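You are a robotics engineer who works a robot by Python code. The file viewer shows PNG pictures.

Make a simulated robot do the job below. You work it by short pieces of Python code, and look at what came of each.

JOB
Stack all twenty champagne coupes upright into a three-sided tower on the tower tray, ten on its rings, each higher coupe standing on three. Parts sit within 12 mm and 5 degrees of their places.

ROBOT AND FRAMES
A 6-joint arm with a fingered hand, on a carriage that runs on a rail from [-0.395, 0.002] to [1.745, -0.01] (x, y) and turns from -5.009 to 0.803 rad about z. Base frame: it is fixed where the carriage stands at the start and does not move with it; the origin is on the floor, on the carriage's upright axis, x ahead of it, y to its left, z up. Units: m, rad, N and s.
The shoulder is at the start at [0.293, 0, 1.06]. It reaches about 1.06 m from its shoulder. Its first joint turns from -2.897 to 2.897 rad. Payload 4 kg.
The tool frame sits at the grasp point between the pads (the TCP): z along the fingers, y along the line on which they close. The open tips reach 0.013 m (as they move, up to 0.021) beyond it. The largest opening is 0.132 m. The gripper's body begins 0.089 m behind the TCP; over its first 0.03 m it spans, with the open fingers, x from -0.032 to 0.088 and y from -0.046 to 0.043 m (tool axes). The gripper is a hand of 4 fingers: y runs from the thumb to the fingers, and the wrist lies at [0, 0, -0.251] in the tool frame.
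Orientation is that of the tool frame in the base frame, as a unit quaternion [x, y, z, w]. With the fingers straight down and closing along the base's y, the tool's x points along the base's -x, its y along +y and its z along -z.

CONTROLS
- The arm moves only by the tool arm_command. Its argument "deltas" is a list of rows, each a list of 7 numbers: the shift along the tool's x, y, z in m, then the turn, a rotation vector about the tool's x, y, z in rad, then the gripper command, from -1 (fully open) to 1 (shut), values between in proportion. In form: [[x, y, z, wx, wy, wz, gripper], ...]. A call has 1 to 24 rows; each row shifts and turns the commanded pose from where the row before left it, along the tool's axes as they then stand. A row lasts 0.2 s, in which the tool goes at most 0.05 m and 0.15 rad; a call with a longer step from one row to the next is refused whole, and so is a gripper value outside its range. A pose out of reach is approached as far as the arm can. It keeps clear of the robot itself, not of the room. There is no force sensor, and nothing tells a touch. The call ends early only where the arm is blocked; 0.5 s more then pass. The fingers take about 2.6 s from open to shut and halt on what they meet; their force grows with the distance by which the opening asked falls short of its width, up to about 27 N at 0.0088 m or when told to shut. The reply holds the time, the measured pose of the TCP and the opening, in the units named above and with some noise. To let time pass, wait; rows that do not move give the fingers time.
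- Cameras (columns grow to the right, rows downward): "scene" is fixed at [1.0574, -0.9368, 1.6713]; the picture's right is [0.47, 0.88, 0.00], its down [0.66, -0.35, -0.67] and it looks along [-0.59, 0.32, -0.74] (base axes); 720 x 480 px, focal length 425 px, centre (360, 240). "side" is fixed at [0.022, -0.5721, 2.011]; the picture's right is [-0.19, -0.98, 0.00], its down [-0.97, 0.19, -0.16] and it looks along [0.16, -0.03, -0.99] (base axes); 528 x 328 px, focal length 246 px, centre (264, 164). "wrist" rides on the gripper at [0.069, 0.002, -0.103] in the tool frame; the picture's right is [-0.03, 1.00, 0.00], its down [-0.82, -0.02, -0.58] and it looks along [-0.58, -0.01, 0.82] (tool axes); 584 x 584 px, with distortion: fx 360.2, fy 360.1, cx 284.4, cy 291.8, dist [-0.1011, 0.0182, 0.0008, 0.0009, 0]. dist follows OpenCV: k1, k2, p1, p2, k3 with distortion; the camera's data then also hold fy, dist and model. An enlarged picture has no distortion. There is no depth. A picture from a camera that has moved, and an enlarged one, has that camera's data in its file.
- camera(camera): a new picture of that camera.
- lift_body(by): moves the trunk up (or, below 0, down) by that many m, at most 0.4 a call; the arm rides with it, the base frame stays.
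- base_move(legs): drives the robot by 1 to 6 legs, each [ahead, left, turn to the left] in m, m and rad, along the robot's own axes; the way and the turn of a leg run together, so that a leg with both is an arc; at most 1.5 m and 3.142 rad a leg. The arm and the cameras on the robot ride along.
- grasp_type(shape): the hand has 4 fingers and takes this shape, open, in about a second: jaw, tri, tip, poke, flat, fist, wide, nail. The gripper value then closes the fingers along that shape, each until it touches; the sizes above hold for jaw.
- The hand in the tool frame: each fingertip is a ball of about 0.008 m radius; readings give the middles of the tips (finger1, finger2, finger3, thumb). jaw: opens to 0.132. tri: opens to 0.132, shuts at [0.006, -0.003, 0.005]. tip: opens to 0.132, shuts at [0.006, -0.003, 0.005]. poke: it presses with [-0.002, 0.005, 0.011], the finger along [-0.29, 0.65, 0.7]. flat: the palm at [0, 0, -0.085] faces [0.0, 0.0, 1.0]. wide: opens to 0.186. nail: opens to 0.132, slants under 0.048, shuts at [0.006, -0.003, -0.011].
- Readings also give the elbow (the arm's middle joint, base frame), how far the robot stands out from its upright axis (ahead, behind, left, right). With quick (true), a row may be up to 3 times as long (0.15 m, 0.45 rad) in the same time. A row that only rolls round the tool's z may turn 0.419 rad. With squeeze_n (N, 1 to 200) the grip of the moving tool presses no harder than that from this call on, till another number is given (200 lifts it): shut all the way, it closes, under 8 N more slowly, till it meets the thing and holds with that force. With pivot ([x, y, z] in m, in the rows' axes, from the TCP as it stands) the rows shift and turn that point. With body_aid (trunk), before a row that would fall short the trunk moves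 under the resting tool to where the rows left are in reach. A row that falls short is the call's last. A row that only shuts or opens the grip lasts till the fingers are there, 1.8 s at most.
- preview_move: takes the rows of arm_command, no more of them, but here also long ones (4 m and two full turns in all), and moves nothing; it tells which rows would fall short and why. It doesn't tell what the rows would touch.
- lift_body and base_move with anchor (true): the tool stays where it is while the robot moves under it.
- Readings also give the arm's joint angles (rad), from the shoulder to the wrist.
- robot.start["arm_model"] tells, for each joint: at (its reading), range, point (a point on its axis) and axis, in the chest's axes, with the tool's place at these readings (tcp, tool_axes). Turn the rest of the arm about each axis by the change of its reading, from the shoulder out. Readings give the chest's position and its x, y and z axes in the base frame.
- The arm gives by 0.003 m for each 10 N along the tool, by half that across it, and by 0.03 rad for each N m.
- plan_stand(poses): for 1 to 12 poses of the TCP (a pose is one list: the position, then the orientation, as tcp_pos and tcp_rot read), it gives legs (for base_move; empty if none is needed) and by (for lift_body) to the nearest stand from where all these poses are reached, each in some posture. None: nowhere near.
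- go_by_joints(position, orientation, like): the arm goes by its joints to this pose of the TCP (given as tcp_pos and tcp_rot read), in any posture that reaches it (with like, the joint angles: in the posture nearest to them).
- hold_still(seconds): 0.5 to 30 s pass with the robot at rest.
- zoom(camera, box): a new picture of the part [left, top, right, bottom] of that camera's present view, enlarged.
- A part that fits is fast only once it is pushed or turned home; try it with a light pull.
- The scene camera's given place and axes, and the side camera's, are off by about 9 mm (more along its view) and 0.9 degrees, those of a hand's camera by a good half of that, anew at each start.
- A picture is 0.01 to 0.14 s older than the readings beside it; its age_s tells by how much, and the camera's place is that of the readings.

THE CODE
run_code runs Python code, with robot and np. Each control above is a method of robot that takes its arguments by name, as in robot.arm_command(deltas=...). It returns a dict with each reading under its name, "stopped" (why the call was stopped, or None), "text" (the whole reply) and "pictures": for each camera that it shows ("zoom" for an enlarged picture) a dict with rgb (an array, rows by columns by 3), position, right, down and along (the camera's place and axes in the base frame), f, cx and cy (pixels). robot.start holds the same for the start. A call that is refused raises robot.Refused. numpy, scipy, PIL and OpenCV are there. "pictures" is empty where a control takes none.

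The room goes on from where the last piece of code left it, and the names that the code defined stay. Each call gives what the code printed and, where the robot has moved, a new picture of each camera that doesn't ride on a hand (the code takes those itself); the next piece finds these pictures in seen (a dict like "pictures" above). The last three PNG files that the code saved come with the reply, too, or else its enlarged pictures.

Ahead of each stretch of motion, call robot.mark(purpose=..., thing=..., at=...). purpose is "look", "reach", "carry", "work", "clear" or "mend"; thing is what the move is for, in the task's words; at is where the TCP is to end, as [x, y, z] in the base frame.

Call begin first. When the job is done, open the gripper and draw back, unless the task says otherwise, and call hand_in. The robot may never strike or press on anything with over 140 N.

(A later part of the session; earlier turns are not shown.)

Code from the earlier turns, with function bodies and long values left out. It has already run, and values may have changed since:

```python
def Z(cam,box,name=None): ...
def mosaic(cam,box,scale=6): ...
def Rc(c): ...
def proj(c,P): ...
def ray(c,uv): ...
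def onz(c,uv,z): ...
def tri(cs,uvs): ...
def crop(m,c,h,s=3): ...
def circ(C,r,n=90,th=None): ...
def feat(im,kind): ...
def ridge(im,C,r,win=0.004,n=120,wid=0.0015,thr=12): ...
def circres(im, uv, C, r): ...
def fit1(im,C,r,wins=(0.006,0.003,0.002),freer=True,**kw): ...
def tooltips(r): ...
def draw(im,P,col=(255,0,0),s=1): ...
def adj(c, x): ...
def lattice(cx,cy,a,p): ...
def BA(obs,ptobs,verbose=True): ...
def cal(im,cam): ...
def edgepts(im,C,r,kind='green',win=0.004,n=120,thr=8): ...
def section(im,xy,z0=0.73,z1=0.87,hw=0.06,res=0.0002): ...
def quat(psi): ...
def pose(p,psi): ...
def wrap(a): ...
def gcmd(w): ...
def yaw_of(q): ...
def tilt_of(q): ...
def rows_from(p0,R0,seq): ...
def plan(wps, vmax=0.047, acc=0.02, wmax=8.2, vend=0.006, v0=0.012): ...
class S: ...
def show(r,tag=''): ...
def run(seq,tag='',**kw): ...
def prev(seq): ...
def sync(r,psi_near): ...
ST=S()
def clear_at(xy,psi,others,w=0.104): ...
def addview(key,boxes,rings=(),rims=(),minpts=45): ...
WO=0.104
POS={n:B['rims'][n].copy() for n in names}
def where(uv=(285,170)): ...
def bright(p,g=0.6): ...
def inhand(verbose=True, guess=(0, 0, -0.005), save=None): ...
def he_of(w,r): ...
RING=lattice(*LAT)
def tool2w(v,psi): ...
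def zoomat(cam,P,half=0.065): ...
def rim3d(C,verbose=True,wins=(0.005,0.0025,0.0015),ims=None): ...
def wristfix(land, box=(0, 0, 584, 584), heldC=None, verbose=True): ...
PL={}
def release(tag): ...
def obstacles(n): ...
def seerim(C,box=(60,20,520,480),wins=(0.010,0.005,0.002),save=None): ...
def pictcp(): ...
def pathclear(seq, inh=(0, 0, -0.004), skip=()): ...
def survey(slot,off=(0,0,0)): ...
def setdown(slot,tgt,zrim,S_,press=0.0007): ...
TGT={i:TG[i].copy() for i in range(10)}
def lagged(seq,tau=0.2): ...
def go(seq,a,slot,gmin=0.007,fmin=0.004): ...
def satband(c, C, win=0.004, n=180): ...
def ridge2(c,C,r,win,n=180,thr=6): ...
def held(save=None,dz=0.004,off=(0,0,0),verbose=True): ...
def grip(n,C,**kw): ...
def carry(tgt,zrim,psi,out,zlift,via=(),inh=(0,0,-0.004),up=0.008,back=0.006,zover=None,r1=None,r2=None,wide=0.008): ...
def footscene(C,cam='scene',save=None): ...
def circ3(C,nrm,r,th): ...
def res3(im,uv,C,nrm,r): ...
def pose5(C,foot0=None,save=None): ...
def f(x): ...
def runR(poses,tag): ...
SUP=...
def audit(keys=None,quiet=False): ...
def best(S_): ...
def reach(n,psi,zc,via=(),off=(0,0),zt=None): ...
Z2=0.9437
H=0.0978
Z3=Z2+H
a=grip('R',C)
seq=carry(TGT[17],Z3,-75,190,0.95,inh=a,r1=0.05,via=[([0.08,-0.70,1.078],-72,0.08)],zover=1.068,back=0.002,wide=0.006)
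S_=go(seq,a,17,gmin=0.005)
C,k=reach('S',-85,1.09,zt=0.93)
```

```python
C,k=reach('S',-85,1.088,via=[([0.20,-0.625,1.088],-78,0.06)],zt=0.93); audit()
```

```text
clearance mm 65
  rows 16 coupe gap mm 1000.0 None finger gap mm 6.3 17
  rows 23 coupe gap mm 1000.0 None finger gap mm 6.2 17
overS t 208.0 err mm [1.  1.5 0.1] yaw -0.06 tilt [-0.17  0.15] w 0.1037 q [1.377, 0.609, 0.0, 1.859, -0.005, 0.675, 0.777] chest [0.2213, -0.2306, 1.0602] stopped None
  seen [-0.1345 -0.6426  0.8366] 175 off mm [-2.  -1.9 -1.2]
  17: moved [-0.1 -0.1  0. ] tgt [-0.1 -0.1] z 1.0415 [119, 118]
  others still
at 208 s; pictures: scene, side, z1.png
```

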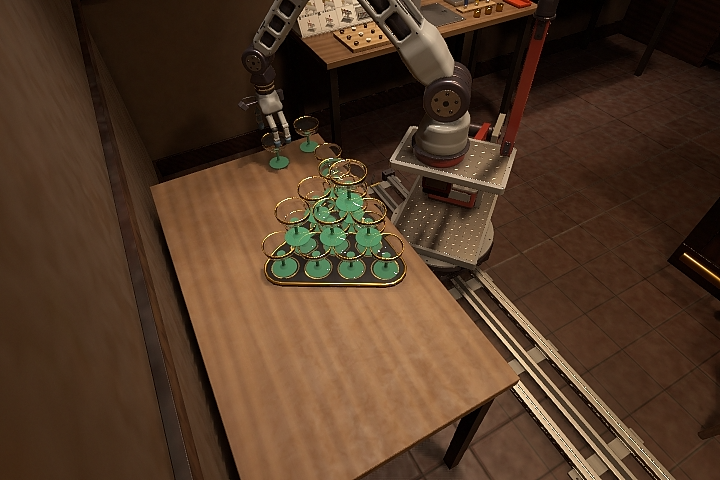

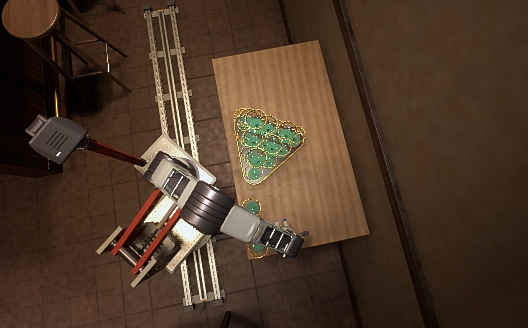

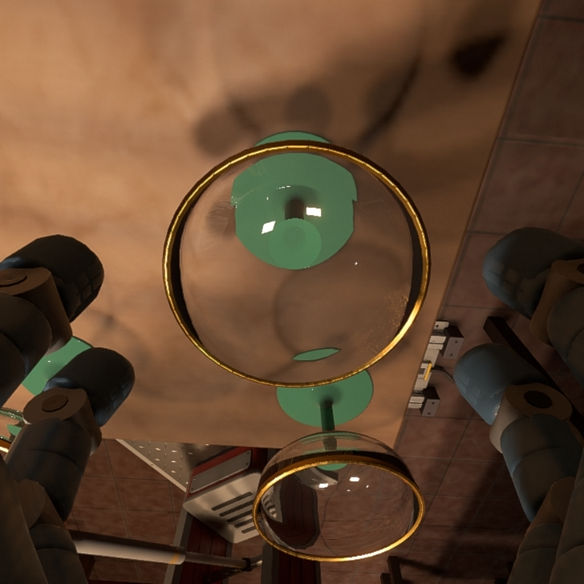

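```python
a=grip('S',C)
seq=carry(TGT[16],Z3,-110,240,0.96,inh=a,r1=0.05,via=[([0.07,-0.68,1.078],-96,0.08)],zover=1.068,wide=0.014); S_=go(seq,a,16,gmin=0.005)
```

```text
true-cmd mm [ 0.5  0.2 -0.6]
gripS t 210.1 err mm [ 1.3  0.6 -0. ] yaw -0.06 tilt [-0.17  0.15] w 0.0725 q [1.377, 0.667, 0.0, 1.857, -0.005, 0.618, 0.778] chest [0.2213, -0.2306, 1.0601] stopped None
   [[0.0181, 0.0428, 0.0043], [-0.0182, 0.0412, 0.005], [-0.0177, -0.0445, 0.0053], [0.0196, -0.0458, 0.0065]]
  in hand mm [ 0.1 -0.3 -5. ] foot [ 0.2  0.3 91.2]
  rows 16 coupe gap mm 7.8 12 finger gap mm 29.9 17
  rows 23 coupe gap mm 10.4 12 finger gap mm 30.8 17
over16 t 213.7 err mm [ 1.  -0.1  0.9] yaw -0.11 tilt [-0.13  0.19] w 0.0723 q [0.468, 0.241, 0.0, 1.888, 0.0, 1.016, 2.121] chest [0.2213, -0.2305, 1.0602] stopped None
  in hand mm [ 0.3 -0.2 -4.5] foot-rim mm [-0.3  0.5] true-cmd [-0.6  0.2 -0. ]
  pose shift mm [ 1.2 -0.3  0.3] [120, 0, 0, 38, 52] 200
  wrist [ 0.3145 -0.7002  1.0491] fixed-up [ 0.3156 -0.7005  1.0494] fixed cams [ 0.3155 -0.7002  1.0515] [40, 32]
  target [ 0.3182 -0.6951]
at 214 s; pictures: scene, side, z1.png
```

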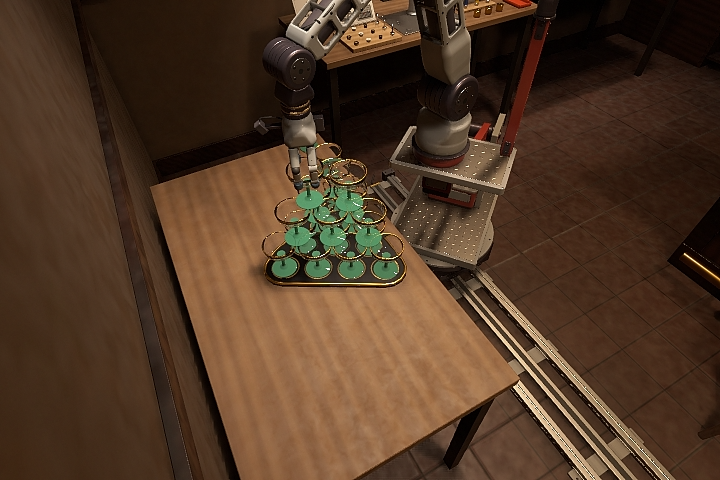

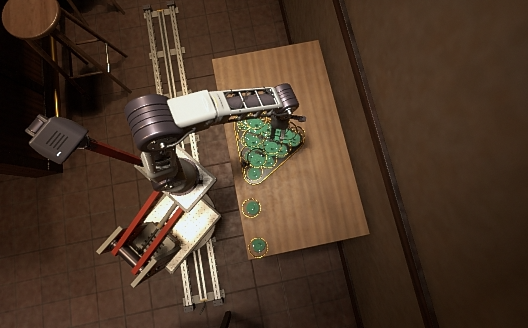

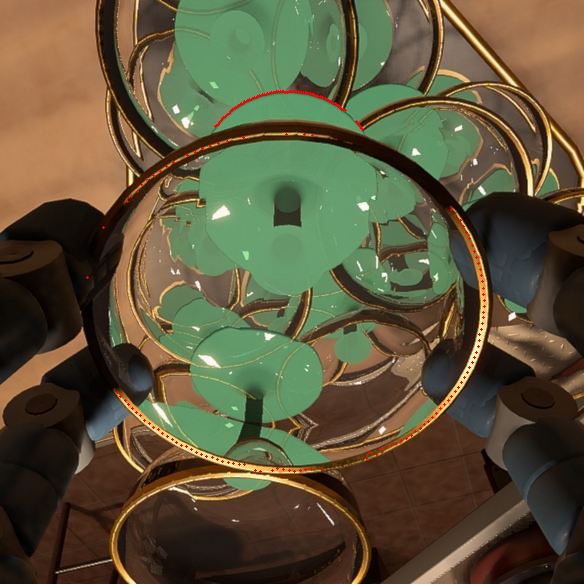

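```python
def best(S_):
    C,Cw,F,n,tl=S_; wf=(1.0 if max(n)>55 and min(n)>25 else 0.4) if np.linalg.norm(F-Cw)<0.0025 else 0
    return np.r_[((Cw+wf*F)/(1+wf))[:2],Cw[2]]
setdown(16,TGT[16],Z3,S_,press=0.0005); release('rel16')
C,k=reach('P',-70,1.088,via=[([0.17,-0.64,1.088],-92,0.06),([0.035,-0.535,1.0],-73,0.05)],zt=0.93); audit()
```

```text
move mm [ 2.6  5.3 -8.4]
set16 t 214.7 err mm [ 0.7  1.1 -0. ] yaw -0.11 tilt [0.03 0.16] w 0.0723 q [0.461, 0.241, 0.0, 1.915, 0.002, 0.99, 2.126] chest [0.2213, -0.2305, 1.0602] stopped None
  seated: wrist [ 0.2 -0.1 -0.6] fixed [1.3 0.1 3.2] [49, 31] foot-rim [-0.4  0.5]
rel16 t 216.4 err mm [ 0.5  0.9 -0.5] yaw -0.11 tilt [0.03 0.16] w 0.104 q [0.463, 0.241, 0.0, 1.915, 0.002, 0.99, 2.126] chest [0.2213, -0.2306, 1.0601] stopped None
clearance mm 58
  rows 14 coupe gap mm 1000.0 None finger gap mm 7.4 16
  rows 21 coupe gap mm 1000.0 None finger gap mm 7.3 16
overP t 219.6 err mm [-0.3 -0.8  1.2] yaw -0.21 tilt [-0.07 -0.09] w 0.1046 q [1.286, 0.323, 0.0, 2.435, 0.003, 0.384, 0.604] chest [0.2213, -0.2306, 1.0602] stopped None
  seen [ 0.0144 -0.5178  0.8383] 158 off mm [-2.3 -1.8  0.4]
  16: moved [0.1 0.3 0.1] tgt [0.1 0.3] z 1.0416 [117, 120]
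  others still
at 220 s; pictures: scene, side, z1.png
```

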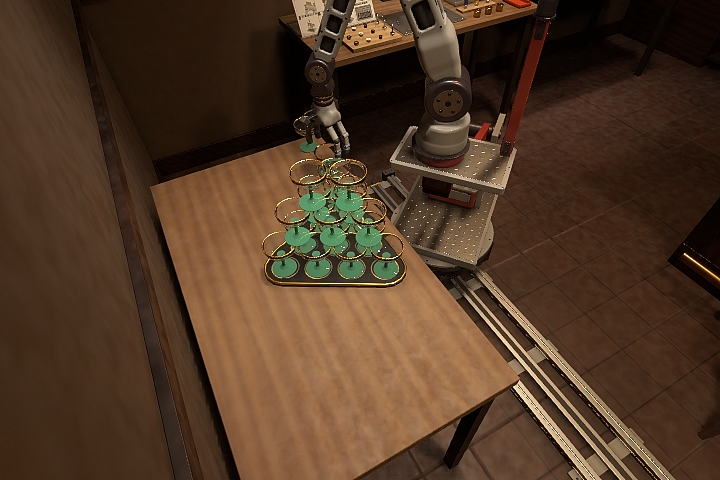

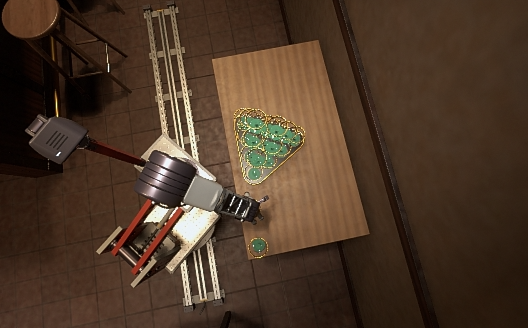

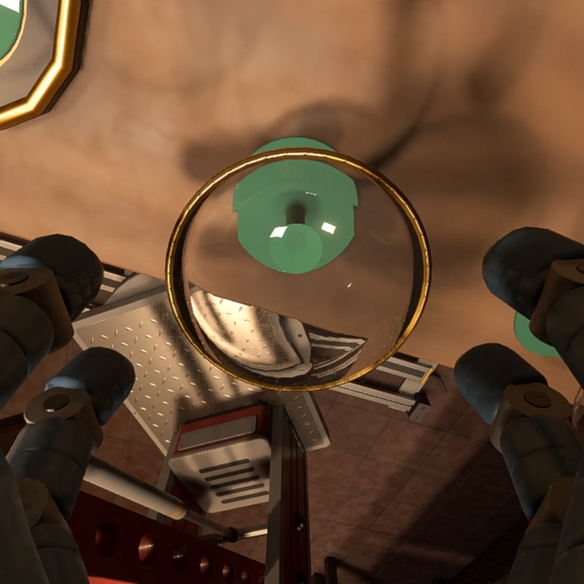

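```python
a=grip('P',C)
seq=carry(TGT[18],Z3,-30,150,1.078,inh=a,r1=0.075,zover=1.068,wide=0.014); S_=go(seq,a,18,gmin=0.005)
```

```text
true-cmd mm [ 0.5 -0.6  0.9]
gripP t 221.7 err mm [ 1.5  0.8 -1.3] yaw -0.21 tilt [-0.07 -0.09] w 0.0732 q [1.292, 0.41, 0.0, 2.438, 0.003, 0.293, 0.597] chest [0.2213, -0.2306, 1.0601] stopped None
   [[0.0185, 0.0414, 0.0047], [-0.0176, 0.0407, 0.0051], [-0.0179, -0.0449, 0.0052], [0.0194, -0.0475, 0.0046]]
  in hand mm [ 0.6 -1.  -4.9] foot [-0.1 -0.4 91.3]
  rows 13 coupe gap mm 7.8 12 finger gap mm 14.7 16
  rows 19 coupe gap mm 10.4 12 finger gap mm 18.9 16
over18 t 224.8 err mm [ 0.9  0.3 -0.1] yaw 0.2 tilt [0.14 0.08] w 0.0729 q [0.55, 0.037, 0.0, 2.154, 0.0, 0.953, 0.639] chest [0.2213, -0.2307, 1.0601] stopped None
  in hand mm [ 1.  -1.1 -4.8] foot-rim mm [-0.9  0.3] true-cmd [-0.3 -0.2  0.6]
  pose shift mm [1.1 3.1 0. ] [42, 42, 19, 54, 46, 0] 146
  wrist [ 0.2666 -0.6121  1.0499] fixed-up [ 0.2677 -0.609   1.05  ] fixed cams [ 0.268  -0.6097  1.0499] [60, 23]
  target [ 0.2716 -0.6148]
at 225 s; pictures: scene, side, z1.png
```

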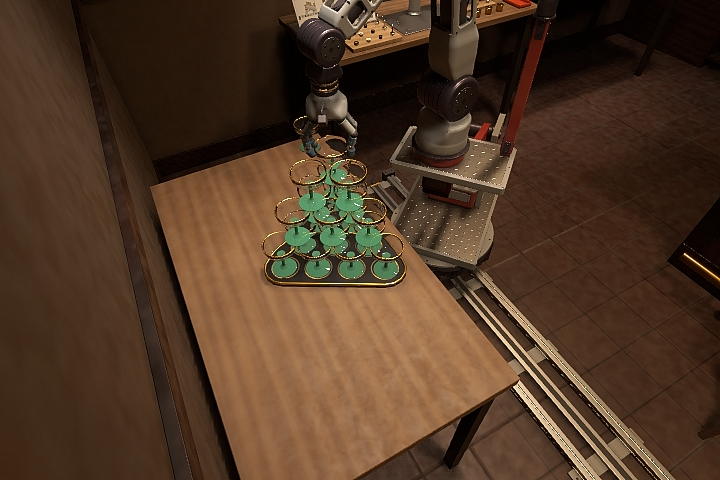

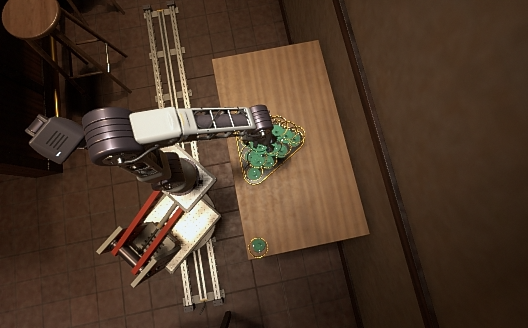

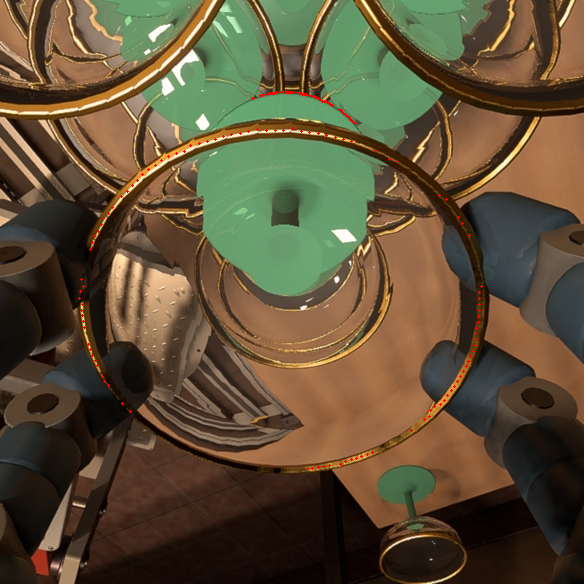

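```python
setdown(18,TGT[18],Z3,S_,press=0.0005); release('rel18')
C,k=reach('T',-55,1.088,via=[([0.13,-0.58,1.088],-38,0.06)],zt=0.93); audit()
TGT[19]=np.mean([PL[k][:2] for k in SUP[19]],0); print(TGT[19])
```

```text
move mm [ 3.9 -5.6 -9. ]
set18 t 225.6 err mm [0.4 0.1 0.5] yaw 0.09 tilt [0.25 0.05] w 0.0729 q [0.545, 0.061, 0.0, 2.15, 0.002, 0.93, 0.644] chest [0.2213, -0.2305, 1.0602] stopped None
  seated: wrist [-0.6 -2.9  0.1] fixed [-3.2  0.  -2.1] [58, 38] foot-rim [-0.3 -0.3]
rel18 t 227.2 err mm [0.7 1.1 0.4] yaw 0.09 tilt [0.25 0.05] w 0.1033 q [0.545, 0.061, 0.0, 2.152, 0.002, 0.929, 0.644] chest [0.2213, -0.2306, 1.0601] stopped None
clearance mm 239
  rows 15 coupe gap mm 1000.0 None finger gap mm 4.3 18
  rows 22 coupe gap mm 1000.0 None finger gap mm 4.2 18
overT t 230.6 err mm [2.3 0.3 1.5] yaw -0.03 tilt [ 0. -0.] w 0.1037 q [1.607, 0.504, 0.0, 2.068, 0.0, 0.567, 0.021] chest [0.2213, -0.2306, 1.0602] stopped None
  seen [-0.1661 -0.5142  0.8373] 144 off mm [-1.8 -2.6 -0.5]
  7: moved [-0.1 -0.3  0. ] tgt [-0.7 -0.8] z 0.8458 [41, 59] UNSURE
  18: moved [-0.6 -0.8  0.1] tgt [-0.6 -0.8] z 1.0416 [119, 120]
  others still
[ 0.3182 -0.642 ]
at 231 s; pictures: scene, side, z1.png
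```

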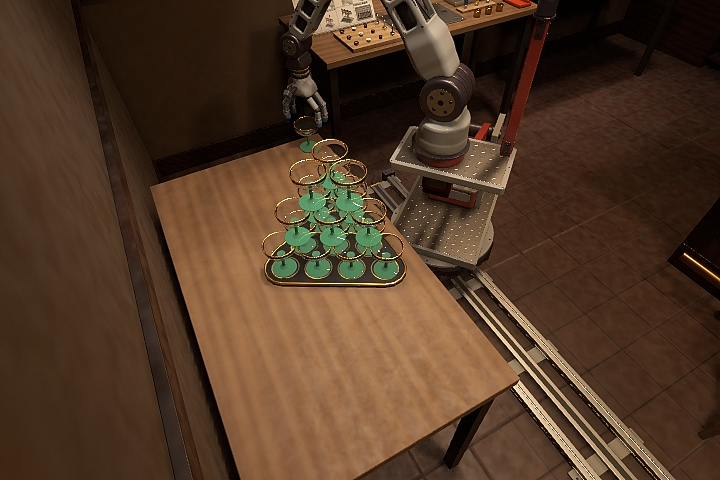

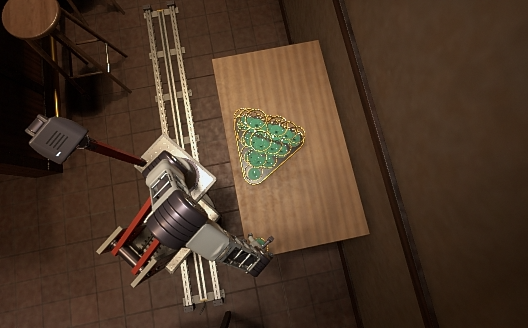

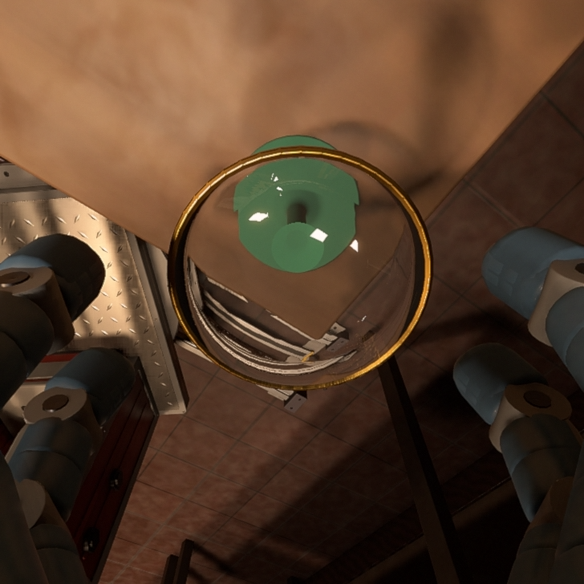

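```python
Z4=1.0416+H
a=grip('T',C)
seq=carry(TGT[19],Z4,-60,165,0.98,inh=a,r1=0.06,via=[([0.08,-0.58,1.178],-57,0.09)],zover=1.166,back=0.002,wide=0.006); S_=go(seq,a,19,gmin=0.005)
```

```text
true-cmd mm [ 0.6 -0.1  0.3]
gripT t 232.8 err mm [ 0.6  0.3 -0.3] yaw -0.03 tilt [-0.15 -0.05] w 0.0721 q [1.606, 0.572, 0.0, 2.065, 0.0, 0.503, 0.023] chest [0.2213, -0.2306, 1.0601] stopped None
   [[0.0178, 0.0424, 0.0051], [-0.018, 0.0398, 0.0057], [-0.0183, -0.0455, 0.0049], [0.0196, -0.0457, 0.0048]]
  in hand mm [ 0.1 -1.  -4.7] foot [ 0.  -0.7 91.5]
  rows 18 coupe gap mm 7.8 16 finger gap mm 86.6 16
  rows 26 coupe gap mm 9.9 16 finger gap mm 88.7 16
over19 t 237.0 err mm [ 1.8  1.1 -0.1] yaw 0.25 tilt [0.06 0.1 ] w 0.0724 q [0.44, 0.035, 0.0, 1.878, 0.003, 1.232, 1.271] chest [0.2213, -0.2306, 1.0601] stopped None
  in hand mm [ 0.7 -1.1 -5.1] foot-rim mm [-0.4  0. ] true-cmd [0.4 1.7 0.2]
  pose shift mm [1.5 0.3 0. ] [50, 72, 0] 120
  wrist [ 0.317  -0.6403  1.148 ] fixed-up [ 0.3185 -0.6399  1.148 ] fixed cams [ 0.3148 -0.6383  1.1454] [39, 29]
  target [ 0.3182 -0.642 ]
at 237 s; pictures: scene, side, z1.png
```

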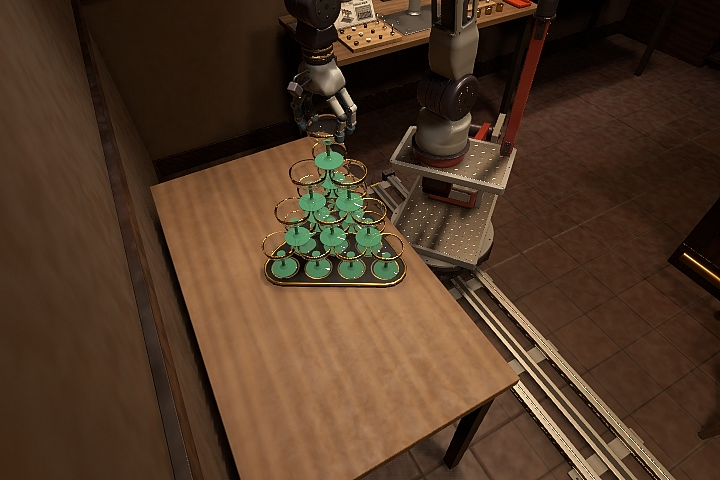

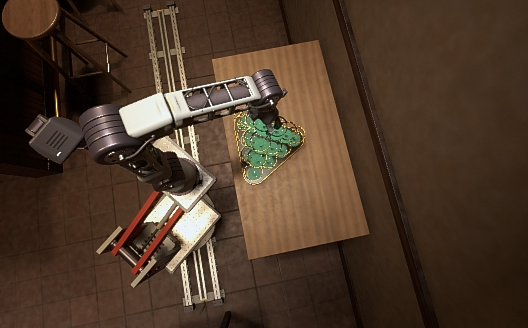

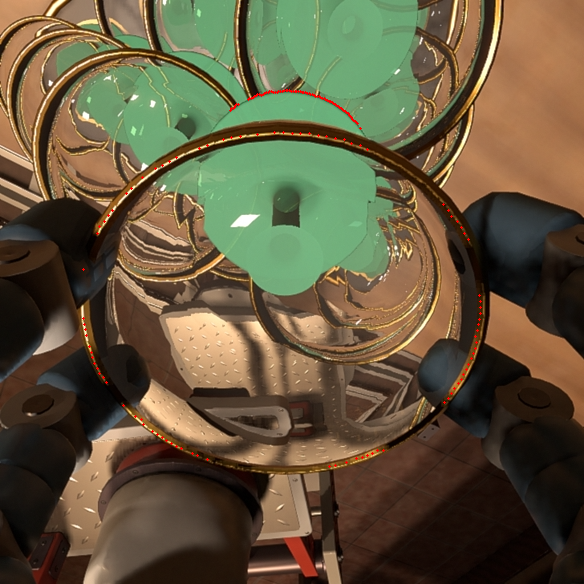

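```python
setdown(19,TGT[19],Z4,S_,press=0.0005); release('rel19')
p=ST.p; goal=[0.0,-0.52,1.205]
robot.mark(purpose='clear',thing='champagne coupe',at=goal)
seq=plan([(p,ST.psi,WO,0,1),([p[0],p[1],1.205],ST.psi,0.115,0.03,0.025),(goal,ST.psi,0.132,0,1)])
g,f=pathclear(seq,None); g2,f2=pathclear(lagged(seq),None); t=prev(seq); assert min(f,f2)>0.0035 and t.startswith('every row')
run(seq,'back'); audit()
NOM={i:RING[i] for i in range(10)}
for s_ in range(10,20): NOM[s_]=np.mean([NOM[k] for k in SUP[s_]],0)
for k in range(20):
    F,n=rim3d(PL[k]); print(k,np.round(F,4),n,'from its place mm',round(1e3*np.linalg.norm(F[:2]-NOM[k]),1))
Z('scene',[225,105,450,295],'z1.png'); Z('side',[215,100,325,190],'z2.png')
```

```text
move mm [-0.3 -2.1 -9.1]
set19 t 238.0 err mm [2.3 0.1 0.7] yaw 0.25 tilt [0.16 0.04] w 0.0724 q [0.442, 0.044, 0.0, 1.89, 0.003, 1.21, 1.269] chest [0.2213, -0.2306, 1.0602] stopped None
  seated: wrist [-1.4 -2.5  0.9] fixed [ 1.5 -0.5  1.3] [35, 20] foot-rim [-0.6 -0.2]
rel19 t 239.6 err mm [2.5 0.1 0.5] yaw 0.16 tilt [0.06 0.1 ] w 0.1029 q [0.442, 0.044, 0.0, 1.89, 0.003, 1.21, 1.269] chest [0.2213, -0.2306, 1.0601] stopped None
  rows 11 coupe gap mm 1000.0 None finger gap mm 5.1 19
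  rows 17 coupe gap mm 1000.0 None finger gap mm 5.1 19
back t 242.2 err mm [1.6 1.5 0.5] yaw 0.15 tilt [ 0.26 -0.02] w 0.1319 q [1.319, -0.126, 0.0, 1.876, 0.003, 1.395, 0.391] chest [0.2213, -0.2306, 1.0601] stopped None
  5: moved [-0.1  0.1  0. ] tgt [-1.4 -0.9] z 0.8458 [57, 24] UNSURE
  7: moved [-0.1 -0.3  0. ] tgt [-0.8 -0.8] z 0.8458 [36, 59] UNSURE
  19: moved [-0.3  0.2 -0. ] tgt [-0.3  0.2] z 1.1394 [119, 120]
  others still
0 [ 0.4612 -0.5633  0.8457] [108, 72] from its place mm 4.4
1 [ 0.4121 -0.6429  0.8447] [85, 24] from its place mm 1.5
2 [ 0.365  -0.7212  0.8453] [81, 30] from its place mm 0.6
3 [ 0.3181 -0.801   0.8459] [83, 91] from its place mm 2.0
4 [ 0.3681 -0.5618  0.846 ] [91, 61] from its place mm 2.6
5 [ 0.3186 -0.6427  0.846 ] [58, 25] from its place mm 1.7
6 [ 0.2718 -0.7207  0.846 ] [56, 73] from its place mm 2.2
7 [ 0.2728 -0.5623  0.8462] [37, 60] from its place mm 2.3
8 [ 0.2273 -0.6412  0.8462] [33, 66] from its place mm 1.8
9 [ 0.1807 -0.5606  0.8465] [27, 77] from its place mm 3.8
10 [ 0.3186 -0.7483  0.9437] [88, 90] from its place mm 1.8
11 [ 0.3645 -0.6689  0.9432] [79, 34] from its place mm 0.9
12 [ 0.2711 -0.6681  0.9438] [41, 77] from its place mm 3.2
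13 [ 0.4128 -0.5892  0.9436] [103, 69] from its place mm 1.8
14 [ 0.3186 -0.5882  0.9439] [61, 66] from its place mm 2.0
15 [ 0.2251 -0.5883  0.9449] [32, 97] from its place mm 4.4
16 [ 0.3184 -0.6947  1.0416] [92, 96] from its place mm 1.3
17 [ 0.3653 -0.6156  1.0415] [105, 90] from its place mm 0.3
18 [ 0.2711 -0.6157  1.0417] [86, 107] from its place mm 3.7
19 [ 0.3179 -0.6418  1.1394] [119, 119] from its place mm 2.0
at 242 s; pictures: scene, side, z1.png, z2.png
```

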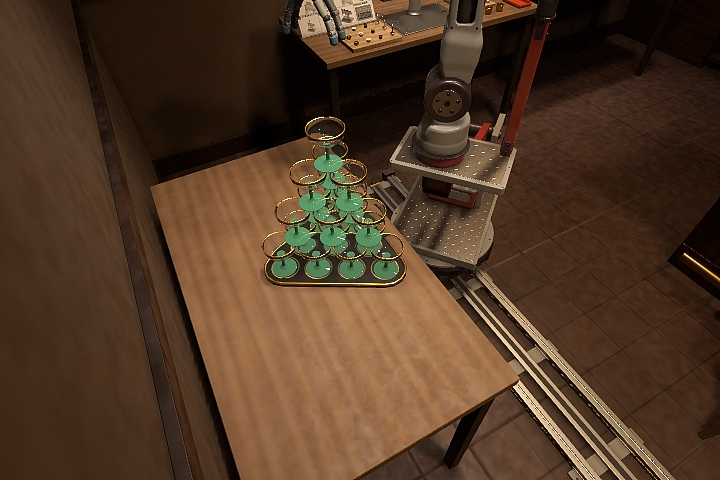

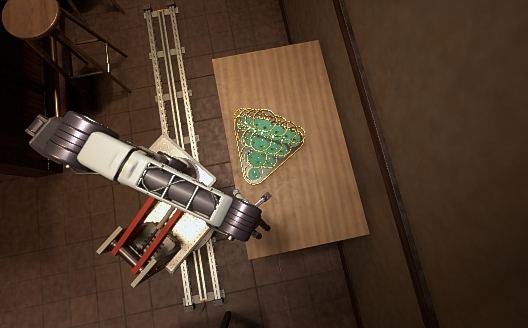

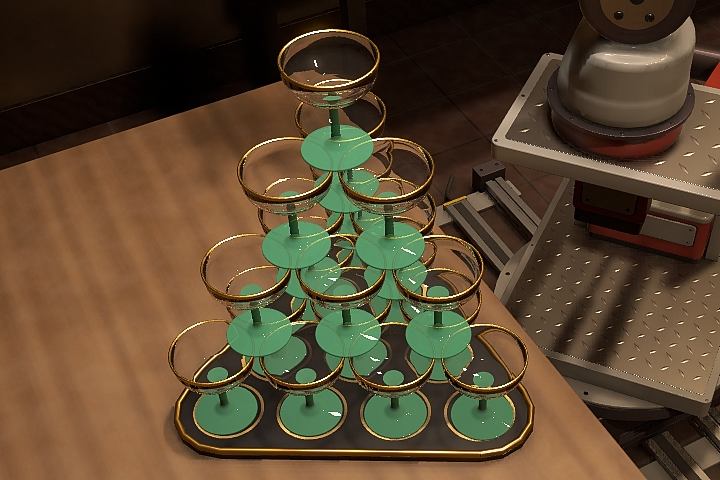

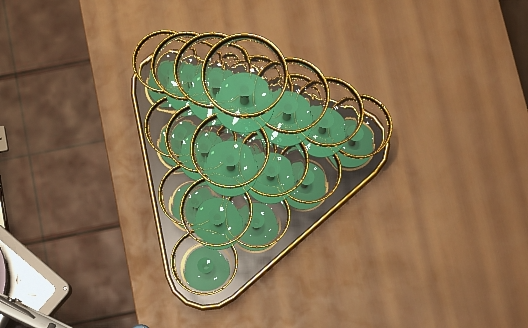

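```python
before={k:rim3d(PL[k])[0] for k in (0,3,10,13,16,17,18,19)}
r=robot.hold_still(seconds=2)
print({k:round(1e3*float(np.linalg.norm(rim3d(PL[k])[0]-v)),2) for k,v in before.items()}, r['width'], r['tcp_pos'])
Z('scene',[225,105,450,295],'z1.png')
```

```text
{0: 0.02, 3: 0.01, 10: 0.01, 13: 0.01, 16: 0.01, 17: 0.01, 18: 0.01, 19: 0.01} 0.1319 [0.002, -0.5189, 1.2056]
at 244 s; pictures: scene, side, z1.png
```

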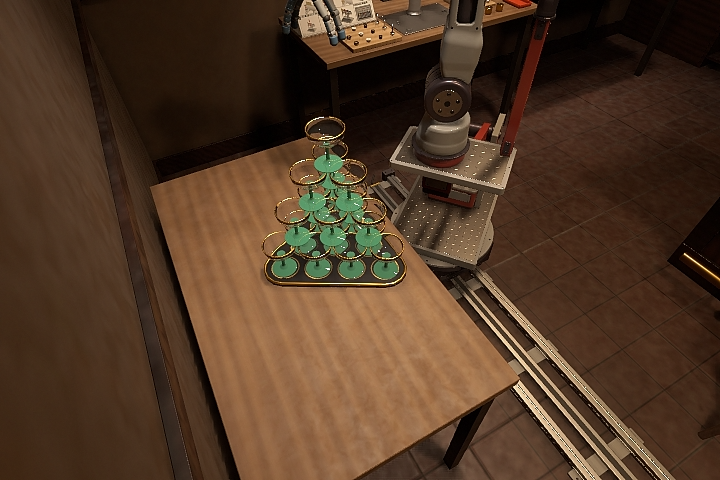

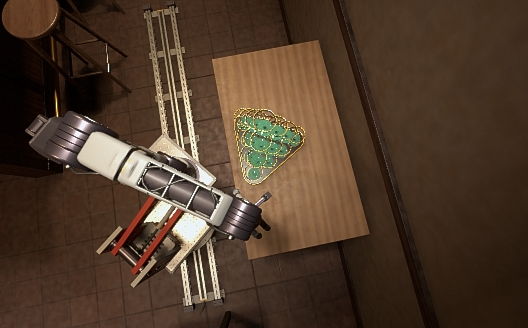

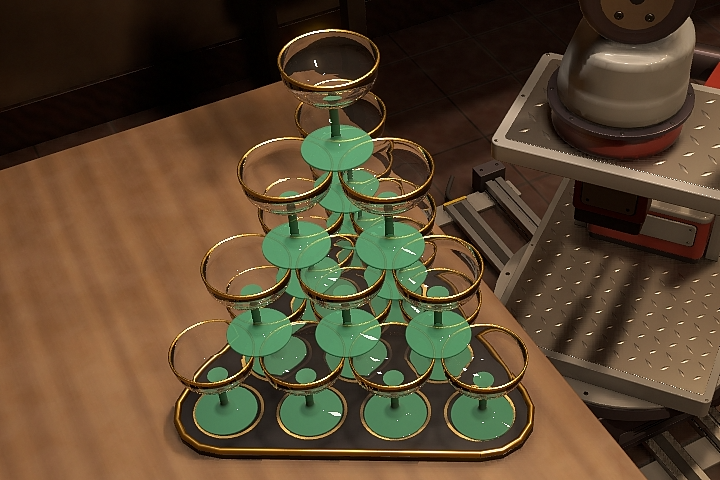

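Request:
hand_in()

```text
Handed in.
```

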